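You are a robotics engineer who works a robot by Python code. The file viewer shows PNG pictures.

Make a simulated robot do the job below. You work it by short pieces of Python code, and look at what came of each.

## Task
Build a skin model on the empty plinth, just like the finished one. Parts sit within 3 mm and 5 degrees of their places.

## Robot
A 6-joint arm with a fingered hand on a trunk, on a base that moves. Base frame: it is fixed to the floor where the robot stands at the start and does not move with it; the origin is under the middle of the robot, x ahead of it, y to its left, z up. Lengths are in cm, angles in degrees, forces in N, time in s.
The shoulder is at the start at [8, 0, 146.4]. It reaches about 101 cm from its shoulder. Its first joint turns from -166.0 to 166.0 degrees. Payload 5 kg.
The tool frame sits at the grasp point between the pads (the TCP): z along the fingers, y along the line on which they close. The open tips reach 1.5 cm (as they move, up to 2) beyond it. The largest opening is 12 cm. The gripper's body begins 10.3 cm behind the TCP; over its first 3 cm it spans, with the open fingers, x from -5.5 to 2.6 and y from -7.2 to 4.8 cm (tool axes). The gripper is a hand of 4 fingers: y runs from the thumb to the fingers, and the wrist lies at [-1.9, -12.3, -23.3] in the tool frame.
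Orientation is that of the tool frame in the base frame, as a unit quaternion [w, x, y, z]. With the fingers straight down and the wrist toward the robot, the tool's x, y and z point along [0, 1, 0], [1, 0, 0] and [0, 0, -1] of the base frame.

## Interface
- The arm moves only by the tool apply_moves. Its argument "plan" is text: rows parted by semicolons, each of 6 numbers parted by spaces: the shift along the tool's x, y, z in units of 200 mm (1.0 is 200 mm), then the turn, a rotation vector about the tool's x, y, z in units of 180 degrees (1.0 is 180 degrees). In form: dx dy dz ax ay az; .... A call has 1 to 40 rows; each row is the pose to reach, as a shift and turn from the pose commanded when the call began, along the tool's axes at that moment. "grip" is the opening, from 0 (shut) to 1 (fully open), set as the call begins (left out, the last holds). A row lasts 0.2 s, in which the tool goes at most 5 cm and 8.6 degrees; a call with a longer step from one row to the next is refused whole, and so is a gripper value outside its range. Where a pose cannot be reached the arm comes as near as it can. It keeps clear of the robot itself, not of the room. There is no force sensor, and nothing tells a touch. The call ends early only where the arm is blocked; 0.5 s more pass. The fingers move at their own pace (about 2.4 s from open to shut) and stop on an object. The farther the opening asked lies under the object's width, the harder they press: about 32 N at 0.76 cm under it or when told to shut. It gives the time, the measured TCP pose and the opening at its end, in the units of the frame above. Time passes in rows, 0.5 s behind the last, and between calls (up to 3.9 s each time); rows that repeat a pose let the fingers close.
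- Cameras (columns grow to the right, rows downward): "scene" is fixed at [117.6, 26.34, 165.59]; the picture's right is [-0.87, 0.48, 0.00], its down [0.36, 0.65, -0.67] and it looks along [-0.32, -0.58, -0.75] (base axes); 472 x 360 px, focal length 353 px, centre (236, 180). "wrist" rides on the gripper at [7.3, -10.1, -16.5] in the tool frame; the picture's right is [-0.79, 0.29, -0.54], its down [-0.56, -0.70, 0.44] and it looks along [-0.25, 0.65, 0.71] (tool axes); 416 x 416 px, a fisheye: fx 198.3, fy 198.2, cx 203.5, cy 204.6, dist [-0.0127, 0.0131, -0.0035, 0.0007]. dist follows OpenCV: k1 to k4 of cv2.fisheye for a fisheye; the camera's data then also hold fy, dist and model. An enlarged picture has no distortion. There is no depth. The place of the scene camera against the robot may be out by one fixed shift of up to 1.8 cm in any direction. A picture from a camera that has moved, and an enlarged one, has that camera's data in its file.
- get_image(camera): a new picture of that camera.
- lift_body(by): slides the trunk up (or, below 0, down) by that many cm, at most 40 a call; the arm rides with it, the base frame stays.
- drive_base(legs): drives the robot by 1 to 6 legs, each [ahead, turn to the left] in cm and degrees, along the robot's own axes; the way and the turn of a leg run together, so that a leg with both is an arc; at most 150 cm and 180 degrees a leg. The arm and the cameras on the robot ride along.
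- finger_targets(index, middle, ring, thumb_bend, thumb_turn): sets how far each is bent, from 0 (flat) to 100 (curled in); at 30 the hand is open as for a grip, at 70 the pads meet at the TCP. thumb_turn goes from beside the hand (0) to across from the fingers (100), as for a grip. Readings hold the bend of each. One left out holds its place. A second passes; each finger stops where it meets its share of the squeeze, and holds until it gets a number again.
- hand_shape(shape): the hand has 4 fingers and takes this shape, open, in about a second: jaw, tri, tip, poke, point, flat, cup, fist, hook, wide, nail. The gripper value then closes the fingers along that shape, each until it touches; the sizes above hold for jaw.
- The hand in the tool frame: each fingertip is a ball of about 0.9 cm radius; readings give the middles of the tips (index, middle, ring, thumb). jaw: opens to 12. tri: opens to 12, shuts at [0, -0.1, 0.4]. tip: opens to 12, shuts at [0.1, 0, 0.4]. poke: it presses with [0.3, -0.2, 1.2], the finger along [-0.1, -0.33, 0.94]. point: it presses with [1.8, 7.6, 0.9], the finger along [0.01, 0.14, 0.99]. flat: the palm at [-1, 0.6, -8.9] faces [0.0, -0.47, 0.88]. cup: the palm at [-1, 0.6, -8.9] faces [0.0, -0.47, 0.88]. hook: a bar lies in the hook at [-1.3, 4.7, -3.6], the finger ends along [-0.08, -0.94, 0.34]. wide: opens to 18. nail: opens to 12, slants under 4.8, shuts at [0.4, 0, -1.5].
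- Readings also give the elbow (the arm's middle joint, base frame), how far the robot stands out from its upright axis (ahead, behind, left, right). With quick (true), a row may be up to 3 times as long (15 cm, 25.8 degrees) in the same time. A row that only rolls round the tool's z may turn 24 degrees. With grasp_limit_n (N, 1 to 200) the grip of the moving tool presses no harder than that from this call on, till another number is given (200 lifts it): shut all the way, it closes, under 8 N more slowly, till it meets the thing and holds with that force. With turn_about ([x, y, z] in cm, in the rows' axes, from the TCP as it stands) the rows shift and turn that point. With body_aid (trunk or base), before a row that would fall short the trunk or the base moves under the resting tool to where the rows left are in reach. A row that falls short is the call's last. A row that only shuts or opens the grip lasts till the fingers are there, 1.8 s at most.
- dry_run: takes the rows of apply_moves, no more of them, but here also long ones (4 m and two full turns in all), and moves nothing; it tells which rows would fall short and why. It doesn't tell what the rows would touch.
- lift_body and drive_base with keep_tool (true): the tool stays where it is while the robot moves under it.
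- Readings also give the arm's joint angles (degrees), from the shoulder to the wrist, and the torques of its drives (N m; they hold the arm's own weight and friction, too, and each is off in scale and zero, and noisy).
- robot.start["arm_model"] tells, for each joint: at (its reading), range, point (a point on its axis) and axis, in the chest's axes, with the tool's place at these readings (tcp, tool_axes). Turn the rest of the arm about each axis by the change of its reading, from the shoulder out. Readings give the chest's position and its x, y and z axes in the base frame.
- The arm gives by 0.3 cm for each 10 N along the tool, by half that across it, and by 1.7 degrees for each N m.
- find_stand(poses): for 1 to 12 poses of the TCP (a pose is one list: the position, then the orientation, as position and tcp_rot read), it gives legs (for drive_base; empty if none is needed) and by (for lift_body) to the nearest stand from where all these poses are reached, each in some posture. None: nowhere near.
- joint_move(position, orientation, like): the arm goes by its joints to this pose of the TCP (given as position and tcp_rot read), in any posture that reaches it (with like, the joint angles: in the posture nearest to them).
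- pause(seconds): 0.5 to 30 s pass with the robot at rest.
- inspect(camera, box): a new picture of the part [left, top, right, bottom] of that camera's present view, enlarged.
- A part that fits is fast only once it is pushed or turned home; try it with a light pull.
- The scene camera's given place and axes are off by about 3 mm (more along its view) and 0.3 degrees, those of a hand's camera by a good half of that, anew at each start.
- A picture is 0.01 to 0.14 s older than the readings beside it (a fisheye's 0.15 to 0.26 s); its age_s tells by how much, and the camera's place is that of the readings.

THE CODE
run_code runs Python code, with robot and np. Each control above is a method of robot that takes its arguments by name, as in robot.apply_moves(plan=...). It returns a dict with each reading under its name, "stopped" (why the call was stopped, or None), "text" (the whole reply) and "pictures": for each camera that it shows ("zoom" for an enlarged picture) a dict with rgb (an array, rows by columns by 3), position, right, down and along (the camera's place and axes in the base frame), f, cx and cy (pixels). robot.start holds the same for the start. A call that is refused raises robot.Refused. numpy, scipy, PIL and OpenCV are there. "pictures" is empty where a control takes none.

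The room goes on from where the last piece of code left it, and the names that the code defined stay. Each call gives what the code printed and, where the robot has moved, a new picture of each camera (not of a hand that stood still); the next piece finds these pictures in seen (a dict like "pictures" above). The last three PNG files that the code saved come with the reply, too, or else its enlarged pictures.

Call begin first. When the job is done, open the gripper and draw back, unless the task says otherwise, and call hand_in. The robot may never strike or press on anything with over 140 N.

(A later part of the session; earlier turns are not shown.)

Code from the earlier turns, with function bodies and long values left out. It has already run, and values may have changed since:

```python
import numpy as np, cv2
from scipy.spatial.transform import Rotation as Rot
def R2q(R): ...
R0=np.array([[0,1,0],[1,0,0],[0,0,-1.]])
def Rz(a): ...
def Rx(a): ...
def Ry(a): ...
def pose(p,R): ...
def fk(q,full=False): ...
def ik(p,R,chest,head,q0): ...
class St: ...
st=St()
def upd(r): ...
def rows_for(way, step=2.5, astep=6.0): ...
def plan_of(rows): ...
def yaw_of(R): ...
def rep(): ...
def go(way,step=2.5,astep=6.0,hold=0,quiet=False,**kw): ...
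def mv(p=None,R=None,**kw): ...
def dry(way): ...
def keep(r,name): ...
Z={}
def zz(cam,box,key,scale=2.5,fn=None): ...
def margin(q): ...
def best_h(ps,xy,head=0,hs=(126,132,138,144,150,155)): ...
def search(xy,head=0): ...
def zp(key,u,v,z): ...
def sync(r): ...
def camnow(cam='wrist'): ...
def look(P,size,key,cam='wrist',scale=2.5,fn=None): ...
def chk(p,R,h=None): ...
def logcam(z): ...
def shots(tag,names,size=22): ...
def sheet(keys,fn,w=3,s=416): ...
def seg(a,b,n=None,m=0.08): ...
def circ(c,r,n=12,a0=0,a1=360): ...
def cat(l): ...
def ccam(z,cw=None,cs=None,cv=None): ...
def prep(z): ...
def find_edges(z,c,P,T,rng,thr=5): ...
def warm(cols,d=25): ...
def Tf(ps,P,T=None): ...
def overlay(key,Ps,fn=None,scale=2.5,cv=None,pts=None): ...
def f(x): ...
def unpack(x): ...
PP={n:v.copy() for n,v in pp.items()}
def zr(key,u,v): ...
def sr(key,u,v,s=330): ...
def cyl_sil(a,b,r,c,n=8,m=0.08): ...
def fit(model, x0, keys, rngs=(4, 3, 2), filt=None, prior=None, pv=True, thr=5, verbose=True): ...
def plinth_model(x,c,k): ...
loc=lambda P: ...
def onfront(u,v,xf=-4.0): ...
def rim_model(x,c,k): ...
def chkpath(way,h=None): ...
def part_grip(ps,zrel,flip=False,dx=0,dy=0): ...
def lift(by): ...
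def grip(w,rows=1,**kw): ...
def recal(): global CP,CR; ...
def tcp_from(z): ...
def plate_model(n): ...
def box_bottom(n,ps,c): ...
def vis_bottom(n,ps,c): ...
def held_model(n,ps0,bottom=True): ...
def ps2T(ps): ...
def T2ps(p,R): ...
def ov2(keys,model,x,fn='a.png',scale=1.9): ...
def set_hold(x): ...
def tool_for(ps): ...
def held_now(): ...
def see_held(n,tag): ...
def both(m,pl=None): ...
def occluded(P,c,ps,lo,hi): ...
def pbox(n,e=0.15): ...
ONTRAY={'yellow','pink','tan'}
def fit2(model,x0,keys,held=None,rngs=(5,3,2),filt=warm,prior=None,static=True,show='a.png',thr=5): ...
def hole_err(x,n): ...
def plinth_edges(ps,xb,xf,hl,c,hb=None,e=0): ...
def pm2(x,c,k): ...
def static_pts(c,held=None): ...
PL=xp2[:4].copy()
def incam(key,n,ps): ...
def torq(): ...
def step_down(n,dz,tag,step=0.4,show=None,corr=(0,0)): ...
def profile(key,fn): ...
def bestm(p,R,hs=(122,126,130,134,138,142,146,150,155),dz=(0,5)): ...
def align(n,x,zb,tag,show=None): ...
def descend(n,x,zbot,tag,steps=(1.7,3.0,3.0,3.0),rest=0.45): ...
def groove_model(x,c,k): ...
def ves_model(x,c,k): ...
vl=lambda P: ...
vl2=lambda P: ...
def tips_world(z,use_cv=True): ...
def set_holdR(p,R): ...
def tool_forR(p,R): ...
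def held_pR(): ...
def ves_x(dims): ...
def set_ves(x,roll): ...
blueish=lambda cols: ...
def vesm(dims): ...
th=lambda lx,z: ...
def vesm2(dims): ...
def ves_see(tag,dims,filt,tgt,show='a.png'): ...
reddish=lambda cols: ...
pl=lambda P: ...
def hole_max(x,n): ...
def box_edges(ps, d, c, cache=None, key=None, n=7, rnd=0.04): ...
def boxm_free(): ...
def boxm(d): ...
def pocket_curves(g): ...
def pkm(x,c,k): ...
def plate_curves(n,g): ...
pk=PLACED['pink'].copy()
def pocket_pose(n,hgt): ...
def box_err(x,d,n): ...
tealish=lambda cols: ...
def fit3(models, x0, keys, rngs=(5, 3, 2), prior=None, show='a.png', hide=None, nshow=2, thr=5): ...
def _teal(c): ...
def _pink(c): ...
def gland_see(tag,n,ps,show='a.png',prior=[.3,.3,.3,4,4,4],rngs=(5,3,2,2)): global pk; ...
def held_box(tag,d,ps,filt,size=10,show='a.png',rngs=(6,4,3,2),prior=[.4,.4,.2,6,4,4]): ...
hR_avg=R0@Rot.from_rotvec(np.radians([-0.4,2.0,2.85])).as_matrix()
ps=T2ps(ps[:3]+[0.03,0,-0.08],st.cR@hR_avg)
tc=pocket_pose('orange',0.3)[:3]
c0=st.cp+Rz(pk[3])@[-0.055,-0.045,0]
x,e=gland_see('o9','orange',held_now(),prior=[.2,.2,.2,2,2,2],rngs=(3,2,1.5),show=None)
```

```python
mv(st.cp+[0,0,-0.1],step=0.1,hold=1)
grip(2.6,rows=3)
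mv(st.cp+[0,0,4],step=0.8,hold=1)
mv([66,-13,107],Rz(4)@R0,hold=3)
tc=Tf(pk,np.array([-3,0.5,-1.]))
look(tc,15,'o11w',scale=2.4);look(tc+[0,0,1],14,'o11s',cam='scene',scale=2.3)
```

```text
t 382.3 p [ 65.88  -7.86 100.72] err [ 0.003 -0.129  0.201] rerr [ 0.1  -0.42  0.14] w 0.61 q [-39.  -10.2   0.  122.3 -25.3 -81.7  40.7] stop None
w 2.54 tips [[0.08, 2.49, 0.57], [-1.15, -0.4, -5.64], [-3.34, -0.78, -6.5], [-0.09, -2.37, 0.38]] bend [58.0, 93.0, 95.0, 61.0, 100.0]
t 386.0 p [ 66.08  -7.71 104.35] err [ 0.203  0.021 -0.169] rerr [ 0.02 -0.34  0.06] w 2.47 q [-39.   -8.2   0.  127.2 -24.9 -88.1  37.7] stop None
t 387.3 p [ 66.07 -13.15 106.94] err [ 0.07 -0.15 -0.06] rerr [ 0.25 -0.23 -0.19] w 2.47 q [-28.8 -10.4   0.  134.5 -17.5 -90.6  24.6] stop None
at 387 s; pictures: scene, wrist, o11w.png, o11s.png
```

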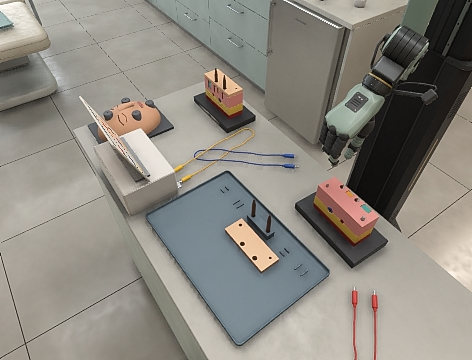

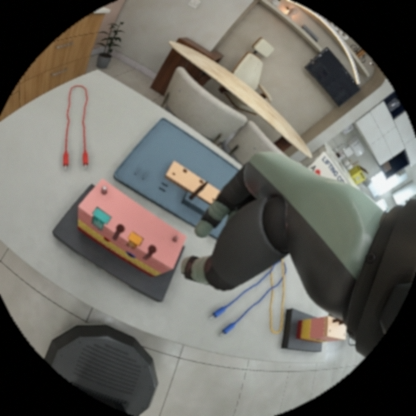

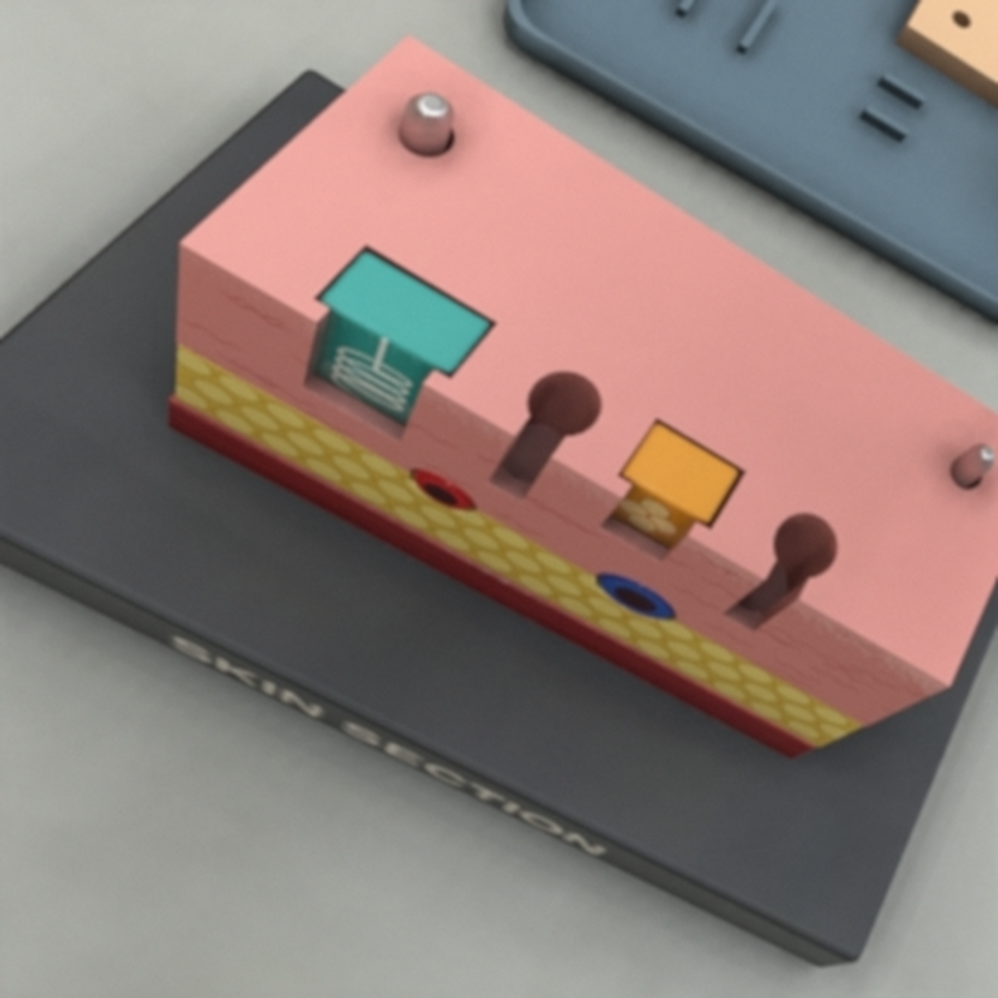

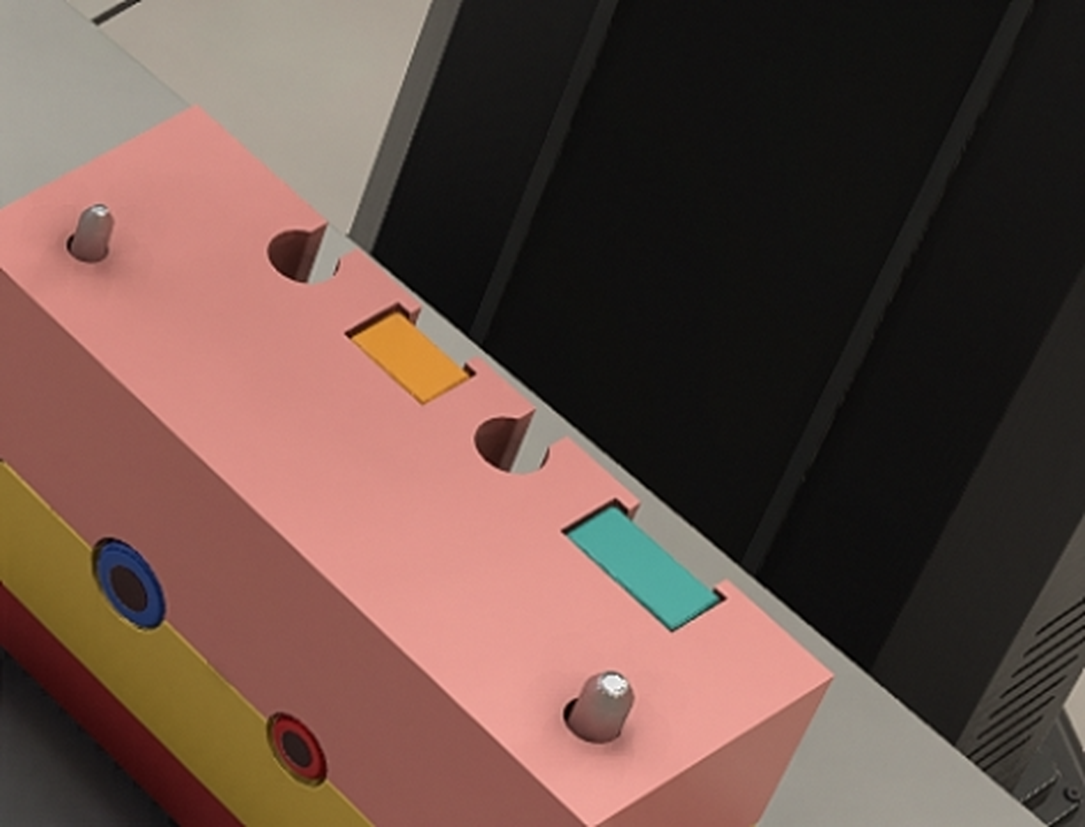

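```python
pg,Rg=part_grip(PP['tan'],0,flip=True,dy=-3.2);print(pg,yaw_of(Rg),bestm(pg,Rg))
for c,yaw in (((96,-15),100),((96,-12),103),((96,-10),98),((96,-8),103),((96,-18),95)):
    o=np.array([*c,89.6])+Rz(yaw)@[1.2,0,0];dest=np.r_[o,yaw]
    a=part_grip(dest,0.2,flip=True,dy=-3.2);b=part_grip(dest,0.2)
    print(c,yaw,a[0],bestm(*a,dz=(0,4)),bestm(*b),Tf(dest,np.array([[-4,7.5,0],[1.6,7.5,0],[-4,-7.5,0],[1.6,-7.5,0.]]))[:,:2].round(1).tolist())
print('thumb',pg+Rg@[0,-4.1,0])
for uv in ((478,378),(385,335),(490,380)): print(zp('g0w',*uv,88.9))
for uv in ((470,705),(555,785)): print(zp('g0s',*uv,88.9))
```

```text
[90.65  -9.008 89.569] 7.702931174306884 (146, 39.6)
(96, -15) 100 [ 99.151 -14.444  89.8  ] (138, 11.5) (142, 13.2) [[89.1, -19.1], [88.1, -13.5], [103.9, -16.5], [102.9, -10.9]]
(96, -12) 103 [ 99.118 -11.28   89.8  ] (138, 12.9) (138, 14.4) [[89.3, -16.4], [88.1, -11.0], [103.9, -13.0], [102.7, -7.6]]
(96, -10) 98 [99.169 -9.555 89.8  ] (134, 8.3) (138, 16.6) [[89.0, -13.8], [88.2, -8.3], [103.8, -11.7], [103.0, -6.2]]
(96, -8) 103 [99.118 -7.28  89.8  ] (134, 8.7) (138, 13.9) [[89.3, -12.4], [88.1, -7.0], [103.9, -9.0], [102.7, -3.6]]
(96, -18) 95 [ 99.188 -17.721  89.8  ] (138, 9.8) (142, 17.1) [[88.8, -21.4], [88.3, -15.9], [103.7, -20.1], [103.2, -14.6]]
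thumb [86.587 -9.558 89.569]
[84.174 -7.103 88.9  ]
[83.928 -5.679 88.9  ]
[84.252 -7.254 88.9  ]
[85.839 -7.033 88.9  ]
[85.524 -5.496 88.9  ]
at 387 s; pictures: none, as the robot has not moved
```

```python
mv([80,-10,110],Rg,quiet=True)
robot.hand_shape(shape='tri')
way=[([pg[0],pg[1],108],Rg)]
if chkpath(way):
    go(way,grip=6.6/12,hold=1);lift(-7)
    mv([pg[0],pg[1],92.2],Rg,step=1,hold=3);print(st.r['fingertips'])
    logcam(look([89,-8,90],20,'e1w',fn='tmp.jpg'));look([89,-10,91],20,'e1s',cam='scene',fn='tmp.jpg')
    ONTRAY.discard('tan')
    _pc2=plate_curves
    def plate_curves(n,g):
        return cat([_pc2(n,g),circ([-3.05,1.2,0],0.65),circ([-3.05,-3.8,0],0.65)]) if n=='tan' else _pc2(n,g)
    ps=np.r_[PP['tan'],0,0];m=held_model('tan',ps,bottom=False);x=fit3([(m,warm)],ps,['e1w','e1s'],prior=[1,1,.02,2,.01,.01])
    tp,R,T=tips_world(Z['e1w']);print('tcp',tp,tp-st.cp,(T-x[:3])@Rz(x[3]))
```

```text
path margin 26.2 err 0.0 end q [-16.  22.   0.  96.  -8. -82.  12.]
t 391.9 p [ 90.78  -8.95 108.12] err [0.13  0.058 0.12 ] rerr [ 0.25 -0.06  0.  ] w 6.66 q [-16.1  22.    0.   96.2  -8.1 -82.   12.3] stop None
t 393.3 p [ 90.71  -9.06 101.17] err [ 0.06  -0.052  0.17 ] rerr [ 0.26 -0.23 -0.16] w 6.59 q [-16.1  21.9   0.   96.2  -8.2 -81.8  12.3] stop None
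t 395.7 p [90.84 -9.06 92.2 ] err [ 0.19  -0.052  0.   ] rerr [ 0.25 -0.06 -0.16] w 6.58 q [-16.1  18.7   0.   85.5  -8.7 -68.1  14.4] stop None
[[1.11, 4.22, 0.53], [-1.2, 4.19, 0.53], [-3.34, -0.78, -6.5], [0.06, -4.25, 0.39]]
cam in tool (meas) [  7.467 -10.22  -16.467] (cmd) [  7.351 -10.046 -16.48 ] rot meas [-0.04 -0.03  0.  ] cmd [-0.14  0.2   0.16]
fit [  89.895  -12.338   89.566 -172.278    0.      -0.   ] n {'e1w': [55, 0], 'e1s': [53, 0]} med 0.16 cv [ 0.015 -0.002  0.094  0.001  0.     0.035]
tcp [90.832 -8.932 92.203] [0.182 0.076 0.003] [[-5.612 -4.346  2.122]
 [-5.573 -2.036  2.112]
 [-0.578  0.114  9.121]
 [ 2.862 -3.325  2.236]]
at 396 s; pictures: scene, wrist, a.png
```

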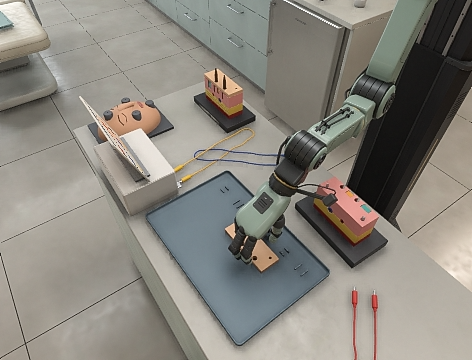

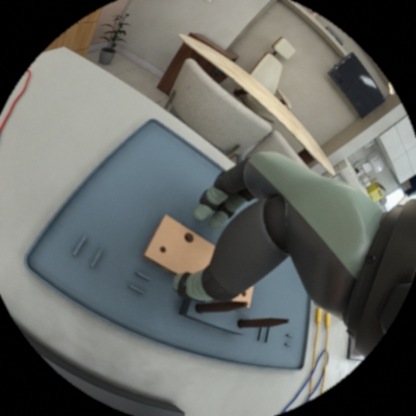

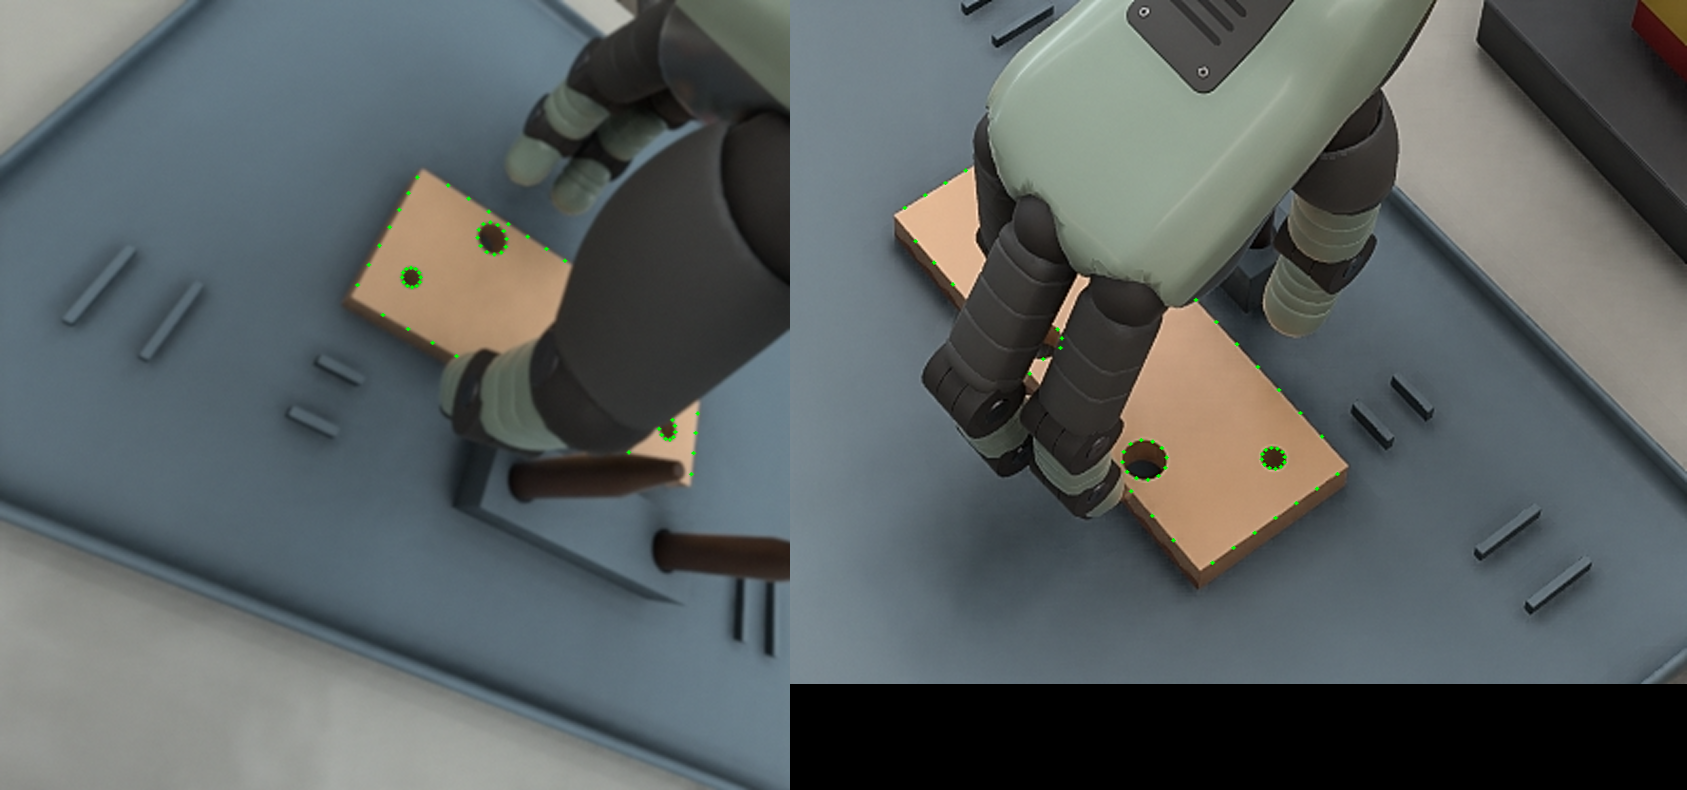

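```python
Rg2=Rz(yaw_of(Rg))@Ry(-0.8)@R0
c0=st.cp+[-0.15,0,0]
go([(c0,Rg2),(c0-[0,0,2.42],Rg2)],step=0.5,hold=2)
r=grip(0,rows=3,grasp_limit_n=18);rep()
mv(st.cp+[0,0,1.5],step=0.4,hold=3);print(st.r['fingertips'],st.r['width'])
logcam(look([89,-9,90],20,'e2w',fn='tmp.jpg'));look([89,-11,91],20,'e2s',cam='scene',fn='tmp.jpg')
ps=np.r_[PP['tan']+[0,0,1.4,0],0,0];m=held_model('tan',ps);x=fit3([(m,warm)],ps,['e2w','e2s'],rngs=(8,5,3,2))
```

```text
t 397.4 p [90.81 -8.89 89.83] err [0.31  0.118 0.05 ] rerr [ 0.27  0.01 -0.25] w 6.57 q [-16.2  18.    0.   82.6  -9.1 -63.9  15.2] stop None
w 4.76 tips [[1.14, 3.08, 0.48], [-1.07, 3.14, 0.53], [-3.24, -0.7, -7.47], [0.05, -3.75, 0.4]] bend [55.0, 55.0, 100.0, 53.0, 100.0]
t 399.5 p [90.8  -8.9  89.84] err [0.3   0.108 0.06 ] rerr [ 0.42  0.18 -0.24] w 4.76 q [-16.2  18.    0.   82.6  -9.  -64.   15.2] stop None
t 401.1 p [90.75 -8.99 91.33] err [0.25  0.018 0.05 ] rerr [ 0.43  0.02 -0.16] w 4.74 q [-16.1  17.9   0.   85.1  -8.9 -66.1  14.8] stop None
[[1.14, 3.08, 0.48], [-1.07, 3.14, 0.53], [-3.25, -0.52, -7.76], [0.05, -3.75, 0.4]] 4.74
cam in tool (meas) [  7.353 -10.402 -16.459] (cmd) [  7.244 -10.143 -16.553] rot meas [0.01 0.04 0.01] cmd [-0.03  0.47  0.17]
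fit [  89.608  -12.529   90.7   -171.127    1.829   -0.024] n {'e2w': [60, 0], 'e2s': [52, 0]} med 0.18 cv [ 0.051  0.003  0.155  0.041 -0.007  0.004]
at 401 s; pictures: scene, wrist, a.png
```

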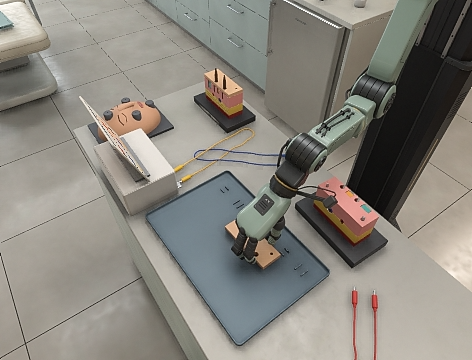

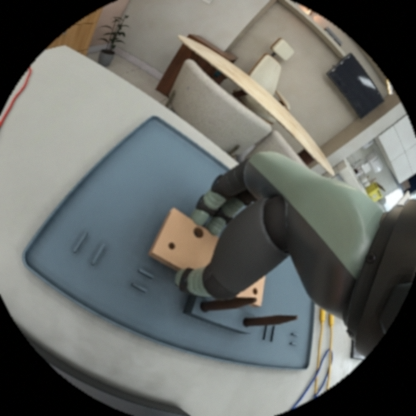

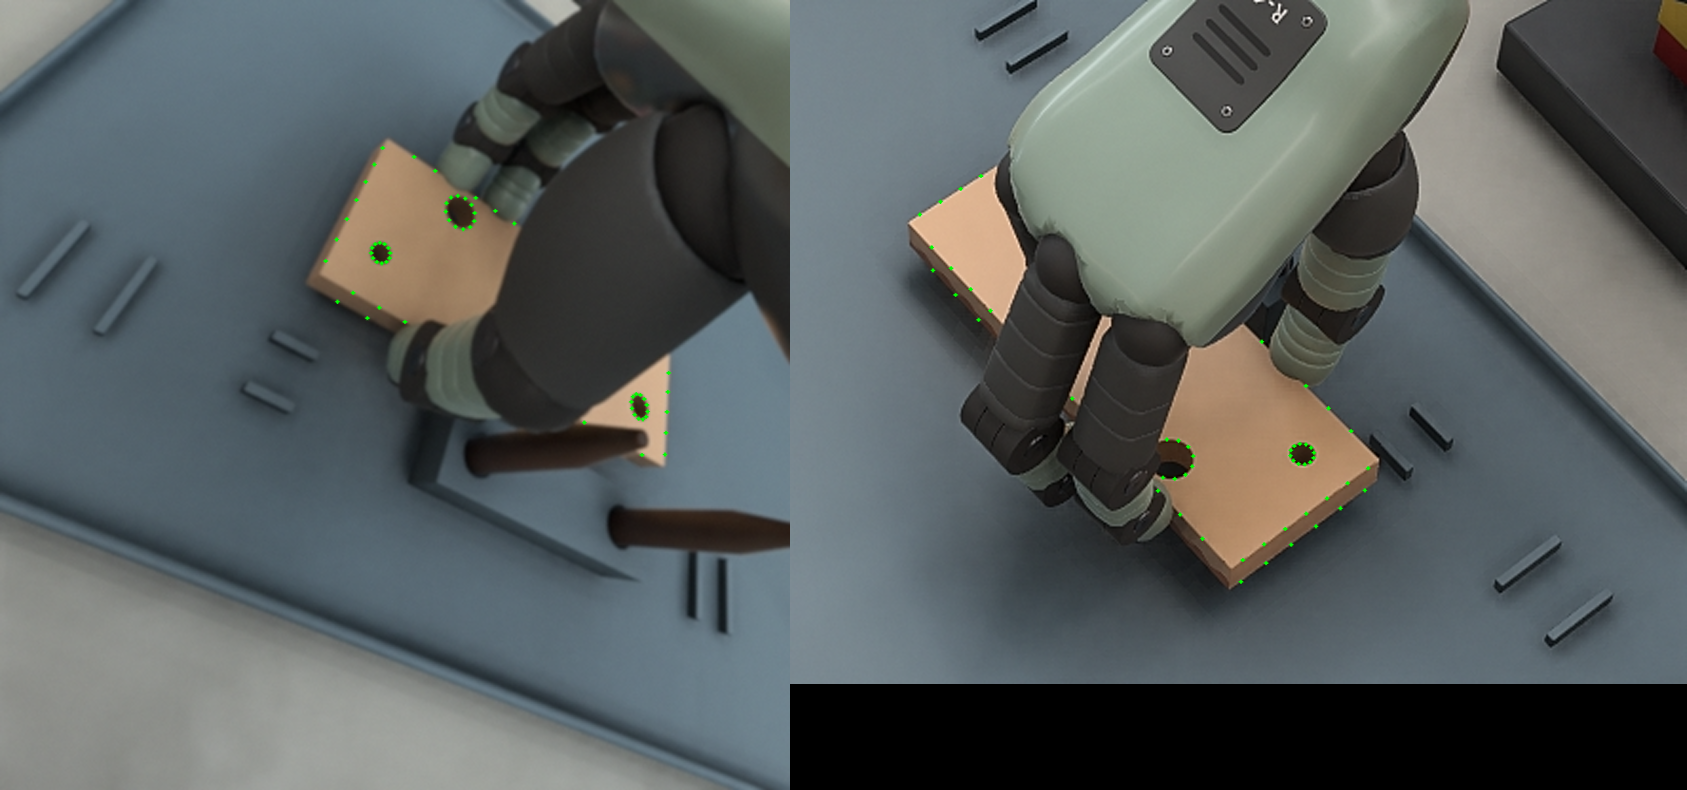

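```python
set_hold(x)
def tan_pose(c,yaw,z): return np.r_[np.array([*c,z])+Rz(yaw)@[1.2,0,0],yaw]
p1,R1=st.cp+[0.6,0,0.8],st.cR
p2,R2=tool_for(tan_pose((97.5,-12),189,92.2))
go([(p1,R1),(p2,R2)],step=1.0,hold=1)
cp,cR=st.cp.copy(),st.cR.copy();r=upd(robot.lift_body(by=-8.5,keep_tool=True));st.cp,st.cR=cp,cR;rep();print(st.chest)
way=[tool_for(tan_pose((97.5,-12),a,92.2)) for a in (175,160,145,130,115)]+[tool_for(tan_pose((96.5,-12),103,91.3))]
if chkpath(way+[tool_for(tan_pose((96.5,-12),103,89.5))]):
    go(way,step=1.2,astep=4,hold=3)
    ps=held_now();logcam(look(ps[:3],22,'e3w',fn='tmp.jpg'));look(ps[:3],20,'e3s',cam='scene',fn='tmp.jpg')
    m=held_model('tan',ps);x=fit3([(m,warm)],ps,['e3w','e3s'],rngs=(8,5,3,2))
```

```text
in hand [-3.37  -1.365  0.561] [  -0.799    2.832 -178.819]
t 403.3 p [97.33 -8.66 92.76] err [ 0.13  -0.012  0.093] rerr [ 0.5  -0.29 -0.29] w 4.67 q [-14.7  28.    0.   71.6  -9.8 -63.   13.3] stop None
t 405.1 p [97.36 -8.62 92.73] err [0.16  0.028 0.063] rerr [ 0.42 -0.38 -0.29] w 4.67 q [-14.8  30.2   0.   82.2  -9.  -75.5  11.2] stop None
[ 23.7  -31.63 139.92]
path margin 5.0 err 0.86 end q [-21.  64.   0.  12. -36. -87. 109.]
at 405 s; pictures: scene, wrist
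```

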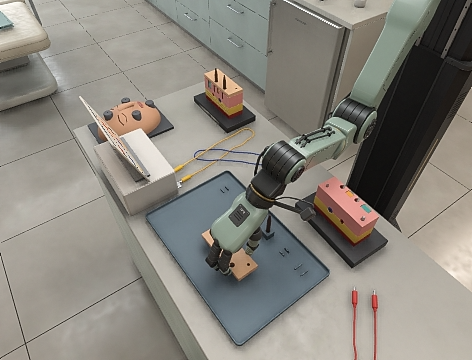

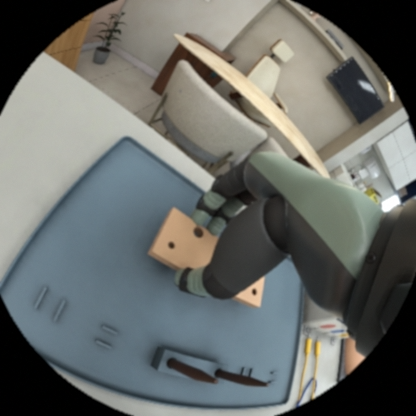

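```python
for c,yaw in (((96.5,-14),104),((96.5,-16),104),((96.5,-17),103)):
    p,R=tool_for(tan_pose(c,yaw,89.5));print(c,yaw,[(h,chk(p,R,h)[1:]) for h in (134,137,140)],Tf(tan_pose(c,yaw,89.6),np.array([[-4,7.5,0],[1.6,7.5,0.]]))[:,:2].round(1).tolist())
cp,cR=st.cp.copy(),st.cR.copy();r=upd(robot.lift_body(by=-3,keep_tool=True));st.cp,st.cR=cp,cR;rep()
way=[tool_for(tan_pose((97.8,-12-0.05*(189-a)),a,92.2)) for a in (175,160,145,130,115)]+[tool_for(tan_pose((97,-16),105,91.0))]
if chkpath(way+[tool_for(tan_pose((97,-16),105,89.5))]):
    go(way,step=1.2,astep=4,hold=3)
    ps=held_now();logcam(look(ps[:3],22,'e3w',fn='tmp.jpg'));look(ps[:3],20,'e3s',cam='scene',fn='tmp.jpg')
    m=held_model('tan',ps);x=fit3([(m,warm)],ps,['e3w','e3s'],rngs=(8,5,3,2))
```

```text
(96.5, -14) 104 [(134, (np.float64(0.0), np.float64(14.4))), (137, (np.float64(0.0), np.float64(12.1))), (140, (np.float64(0.27), np.float64(5.0)))] [[89.9, -18.5], [88.5, -13.1]]
(96.5, -16) 104 [(134, (np.float64(0.0), np.float64(13.1))), (137, (np.float64(0.0), np.float64(15.9))), (140, (np.float64(0.0), np.float64(10.3)))] [[89.9, -20.5], [88.5, -15.1]]
(96.5, -17) 103 [(134, (np.float64(0.0), np.float64(12.5))), (137, (np.float64(0.0), np.float64(16.5))), (140, (np.float64(0.0), np.float64(11.6)))] [[89.8, -21.4], [88.6, -16.0]]
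t 406.1 p [97.36 -8.61 92.72] err [0.16  0.038 0.053] rerr [ 0.49 -0.29 -0.13] w 4.67 q [-14.8  31.6   0.   85.1  -8.9 -79.8  10.4] stop None
path margin 15.5 err 0.0 end q [-18.  56.   0.  33. -37. -97.  97.]
t 411.4 p [100.33 -15.35  91.47] err [0.028 0.001 0.003] rerr [ 0.2  -0.22  0.18] w 4.68 q [-17.8  56.1   0.   36.3 -37.1 -98.6  94.7] stop None
cam in tool (meas) [  7.334 -10.265 -16.484] (cmd) [  7.253 -10.242 -16.546] rot meas [ 0.05 -0.11 -0.05] cmd [ 0.19  0.15 -0.23]
fit [ 96.722 -14.718  91.141 104.928   1.215   0.015] n {'e3w': [70, 15], 'e3s': [42, 0]} med 0.18 cv [ 0.095 -0.089  0.048 -0.     0.024  0.011]
at 411 s; pictures: scene, wrist, a.png
```

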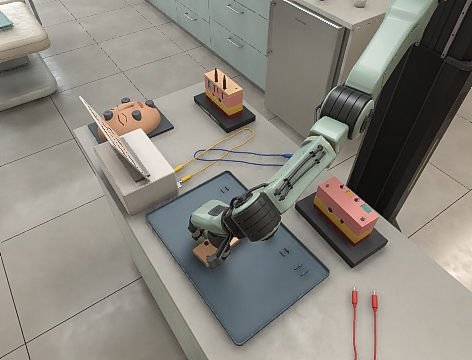

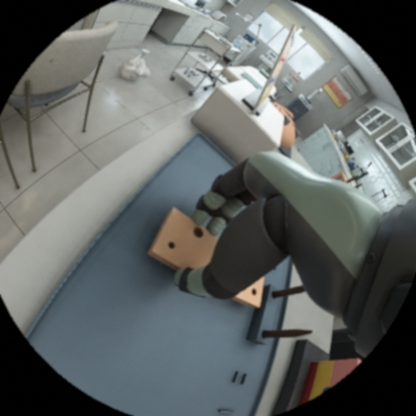

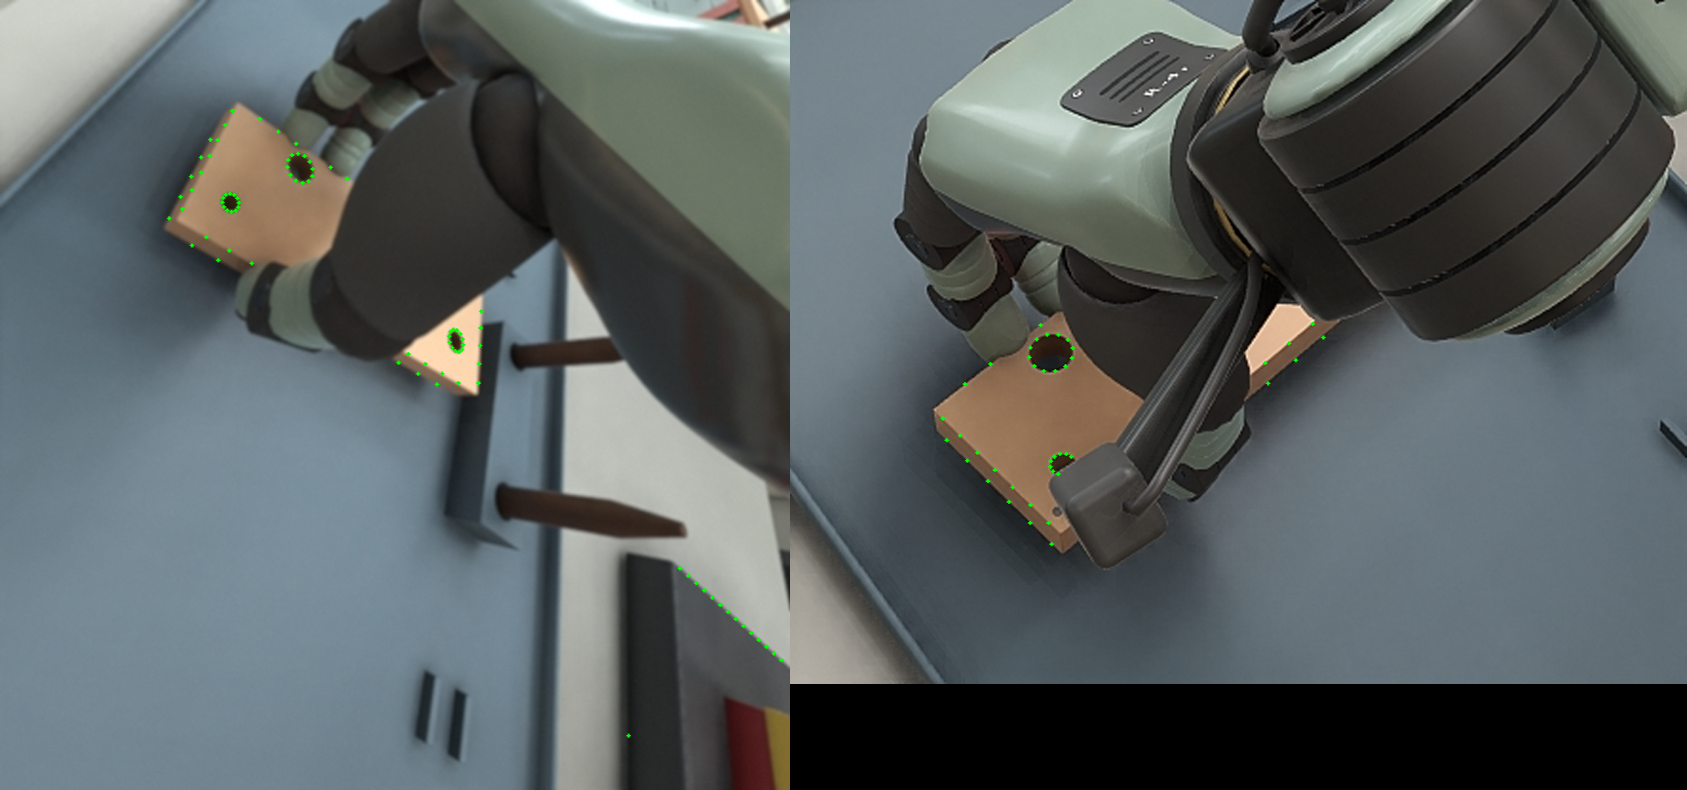

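```python
mv(st.cp-[0,0,1.55],step=0.3,hold=2)
grip(6.8,rows=2)
lift(155.1-st.chest[2])
PP['tan']=np.r_[x[:2],89.57,x[3]]
pg,Rg=part_grip(PP['tan'],0,dy=0);print(pg,st.cp,bestm(pg,Rg))
way=[([94,-14,110],Rz(-45)@R0),([93,-14,112],Rz(20)@R0),([95,-14,112],Rz(75)@R0),([pg[0],pg[1],112],Rg)]
if chkpath(way):
    go(way,hold=1,astep=7.5); lift(-17.5)
    mv([pg[0],pg[1],92.2],Rg,step=1,hold=3);print(st.r['fingertips'],st.chest,chk(pg,Rg))
    logcam(look(pg,20,'e4w',fn='tmp.jpg'));look(pg,20,'e4s',cam='scene',fn='tmp.jpg')
    ps=np.r_[PP['tan'],0,0];m=held_model('tan',ps,bottom=False);x=fit3([(m,warm)],ps,['e4w','e4s'],prior=[1,1,.02,2,.01,.01],rngs=(8,5,3,2))
    tp,R,T=tips_world(Z['e4w']);print('tcp',tp,tp-st.cp,(T-x[:3])@Rz(x[3]))
```

```text
t 413.1 p [100.4  -15.18  89.97] err [0.098 0.171 0.053] rerr [ 0.2  -0.22  0.18] w 4.68 q [-17.9  57.    0.   31.8 -36.9 -95.8  96.9] stop None
w 6.89 tips [[1.14, 4.36, 0.52], [-1.04, 4.25, 0.5], [-3.28, -0.83, -6.62], [-0.02, -4.51, 0.49]] bend [47.0, 48.0, 95.0, 46.0, 99.0]
t 417.8 p [100.43 -15.45 108.17] err [ 0.128 -0.099 -0.137] rerr [ 0.19 -0.1   0.18] w 6.82 q [-17.9  56.8   0.   32.5 -36.8 -96.2  96.5] stop None
[ 97.031 -15.877  89.57 ] [100.302 -15.351 108.307] (134, 9.4)
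path margin 13.8 err 0.0 end q [   2.   57.    0.   38.   37. -101.  -97.]
t 423.5 p [ 97.29 -15.87 111.95] err [ 0.259  0.007 -0.05 ] rerr [0.57 0.07 0.13] w 6.82 q [   2.3   57.9    0.    36.4   37.3 -100.7  -97.1] stop None
t 426.1 p [ 97.29 -15.89  94.56] err [ 0.259 -0.013  0.06 ] rerr [ 0.34  0.04 -0.11] w 6.82 q [   2.3   57.8    0.    36.2   37.1 -100.3  -97.1] stop None
t 427.3 p [ 97.19 -15.86  92.02] err [ 0.159  0.017 -0.18 ] rerr [ 0.24 -0.08 -0.22] w 6.82 q [   2.2   58.5    0.    30.7   36.7  -96.5 -100. ] stop None
[[1.08, 4.38, 0.44], [-1.24, 4.29, 0.53], [-3.28, -0.83, -6.62], [-0.03, -4.38, 0.48]] [ 23.65 -31.63 137.56] (array([   2.,   60.,    0.,   23.,   36.,  -92., -104.]), np.float64(0.0), np.float64(10.4))
cam in tool (meas) [  7.139 -10.12  -16.406] (cmd) [  7.061 -10.177 -16.17 ] rot meas [-0.07  0.05 -0.07] cmd [-0.28 -0.09  0.15]
fit [ 96.765 -14.672  89.562 105.259   0.      0.   ] n {'e4w': [48, 0], 'e4s': [53, 0]} med 0.13 cv [ 0.008 -0.165  0.008  0.085  0.008  0.007]
tcp [ 97.17  -15.651  92.097] [ 0.139  0.226 -0.103] [[ 3.34   0.913  2.121]
 [ 3.232 -1.407  2.033]
 [-1.947 -3.398  9.154]
 [-5.428 -0.13   2.028]]
at 427 s; pictures: scene, wrist, a.png
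```

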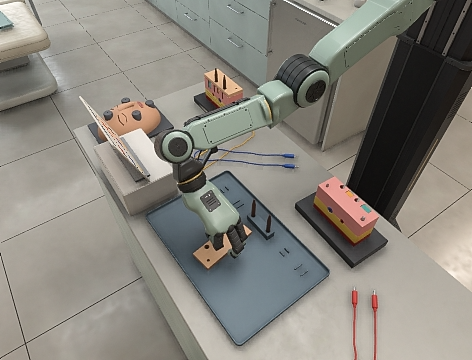

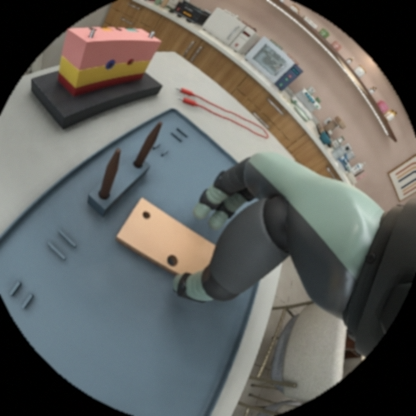

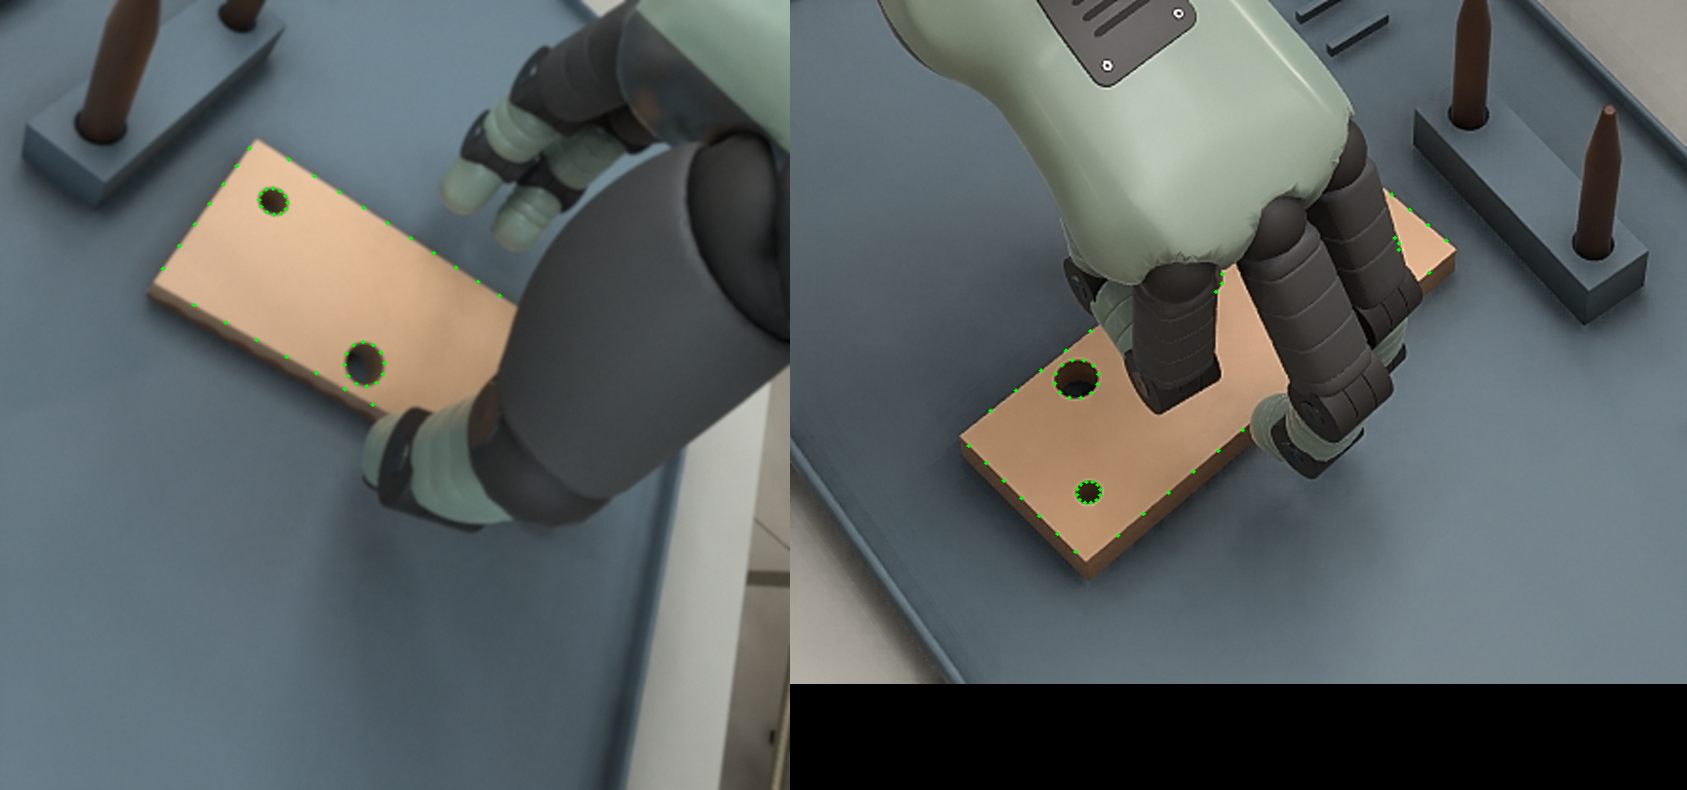

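```python
PP['tan']=x[:4].copy()
c0=st.cp+Rz(x[3])@[-0.1,0.15,0]
go([(c0,st.cR),(c0-[0,0,2.3],st.cR)],step=0.5,hold=2)
r=grip(0,rows=3,grasp_limit_n=15);rep()
mv(st.cp+[0,0,2],step=0.4,hold=3);print(st.r['fingertips'],st.r['width'])
logcam(look(pg+[0,0,1],20,'e5w',fn='tmp.jpg'));look(pg+[0,0,2],20,'e5s',cam='scene',fn='tmp.jpg')
ps=np.r_[PP['tan']+[0,0,1.9,0],0,0];m=held_model('tan',ps);x=fit3([(m,warm)],ps,['e5w','e5s'],rngs=(8,5,3,2),show='b.png');set_hold(x);incam('e5w','tan',x)
if max(abs(x[4:]))<4 and x[2]>91:
    lift(155.1-st.chest[2])
    tp,tR=tool_for(np.r_[PL[:2],104.5,PL[3]]);print(tp,st.cp)
    way=[([88,-12,109],Rz(60)@R0),([tp[0]+3,tp[1],108],tR),(tp,tR)]
    if chkpath(way):
        go(way,step=1.6,astep=5,hold=1);mv(tp-[0,0,1.9],step=0.7,hold=3)
        def tan_see(tag,show='a.png',rngs=(5,3,2)):
            ps=held_now();c=Tf(ps,np.array([-1.2,0,-1.]))
            logcam(look(c+[0,1,-1],22,tag+'w',fn='tmp.jpg'));look(c,20,tag+'s',cam='scene',fn='tmp.jpg')
            x=fit2(held_model('tan',ps),ps,[tag+'w',tag+'s'],held='tan',rngs=rngs,show=show);hole_err(x,'tan');incam(tag+'w','tan',x);return x
        x=tan_see('e6',rngs=(8,5,3,2))
```

```text
t 429.0 p [ 97.12 -16.03  90.06] err [ 0.207 -0.017  0.16 ] rerr [ 0.26 -0.2  -0.22] w 6.8 q [   2.4   59.9    0.    24.2   36.4  -92.4 -103.2] stop None
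w 5.07 tips [[1.19, 3.19, 0.56], [-1.1, 3.21, 0.5], [-3.28, -0.83, -6.62], [-0.06, -4.03, 0.35]] bend [54.0, 54.0, 95.0, 51.0, 100.0]
t 430.1 p [ 97.14 -16.04  90.08] err [ 0.227 -0.027  0.18 ] rerr [ 0.26 -0.2  -0.22] w 5.07 q [   2.3   59.9    0.    24.3   36.4  -92.4 -103.2] stop None
t 431.9 p [ 97.12 -16.01  91.7 ] err [ 0.207  0.003 -0.2  ] rerr [ 0.44  0.17 -0.11] w 4.83 q [   2.4   58.1    0.    31.2   36.7  -96.6 -100.1] stop None
[[1.13, 3.24, 0.49], [-1.1, 3.21, 0.5], [-3.33, -0.51, -7.62], [0.05, -3.75, 0.37]] 4.83
cam in tool (meas) [  7.324 -10.169 -16.527] (cmd) [  7.127 -10.34  -16.25 ] rot meas [ 0.12 -0.09 -0.02] cmd [-0.35 -0.04  0.09]
fit [ 96.848 -15.161  91.36  104.793  -0.002   0.762] n {'e5w': [51, 0], 'e5s': [65, 0]} med 0.13 cv [-0.023 -0.067  0.015  0.017  0.003  0.032]
in hand [-0.157  0.84   0.54 ] [ 0.737 -0.194 -0.135]
e5w [0.07  0.874 0.405] [0.604 0.271 0.035]
t 434.7 p [ 97.15 -16.13 109.22] err [ 0.237 -0.117 -0.22 ] rerr [ 0.44  0.17 -0.11] w 4.83 q [  2.5  57.9   0.   31.9  36.7 -97.1 -99.8] stop None
[ 68.04   -6.105 105.041] [ 96.913 -16.013 109.44 ]
path margin 14.9 err 0.0 end q [-38.  -3.   0. 124. -23. -91.  32.]
t 439.9 p [ 68.27  -6.14 105.02] err [ 0.23  -0.035 -0.021] rerr [ 0.1  -0.    0.13] w 4.81 q [-37.   -2.6   0.  124.  -22.1 -91.   31.3] stop None
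t 441.4 p [ 68.22  -6.14 103.03] err [ 0.18  -0.035 -0.111] rerr [ 0.1  -0.    0.13] w 4.81 q [-37.1  -3.8   0.  121.6 -22.1 -87.6  32.7] stop None
cam in tool (meas) [  7.181 -10.249 -16.388] (cmd) [  7.083 -10.091 -16.287] rot meas [-0.08  0.06 -0.11] cmd [-0.1   0.16 -0.25]
fit [ 69.032  -6.107 102.669   4.084  -0.181   0.049] n [(51, 44), (74, 0)] med px 0.17
   view e6w [ 0.025 -0.085 -0.089  0.014 -0.001  0.036]
hole err big [ 0.127  0.088 10.871] small [ 0.172  0.089 10.908] tilt [-0.181  0.049]
e6w [0.08  0.855 0.429] [ 0.343  0.038 -0.187]
at 441 s; pictures: scene, wrist, b.png, a.png
```

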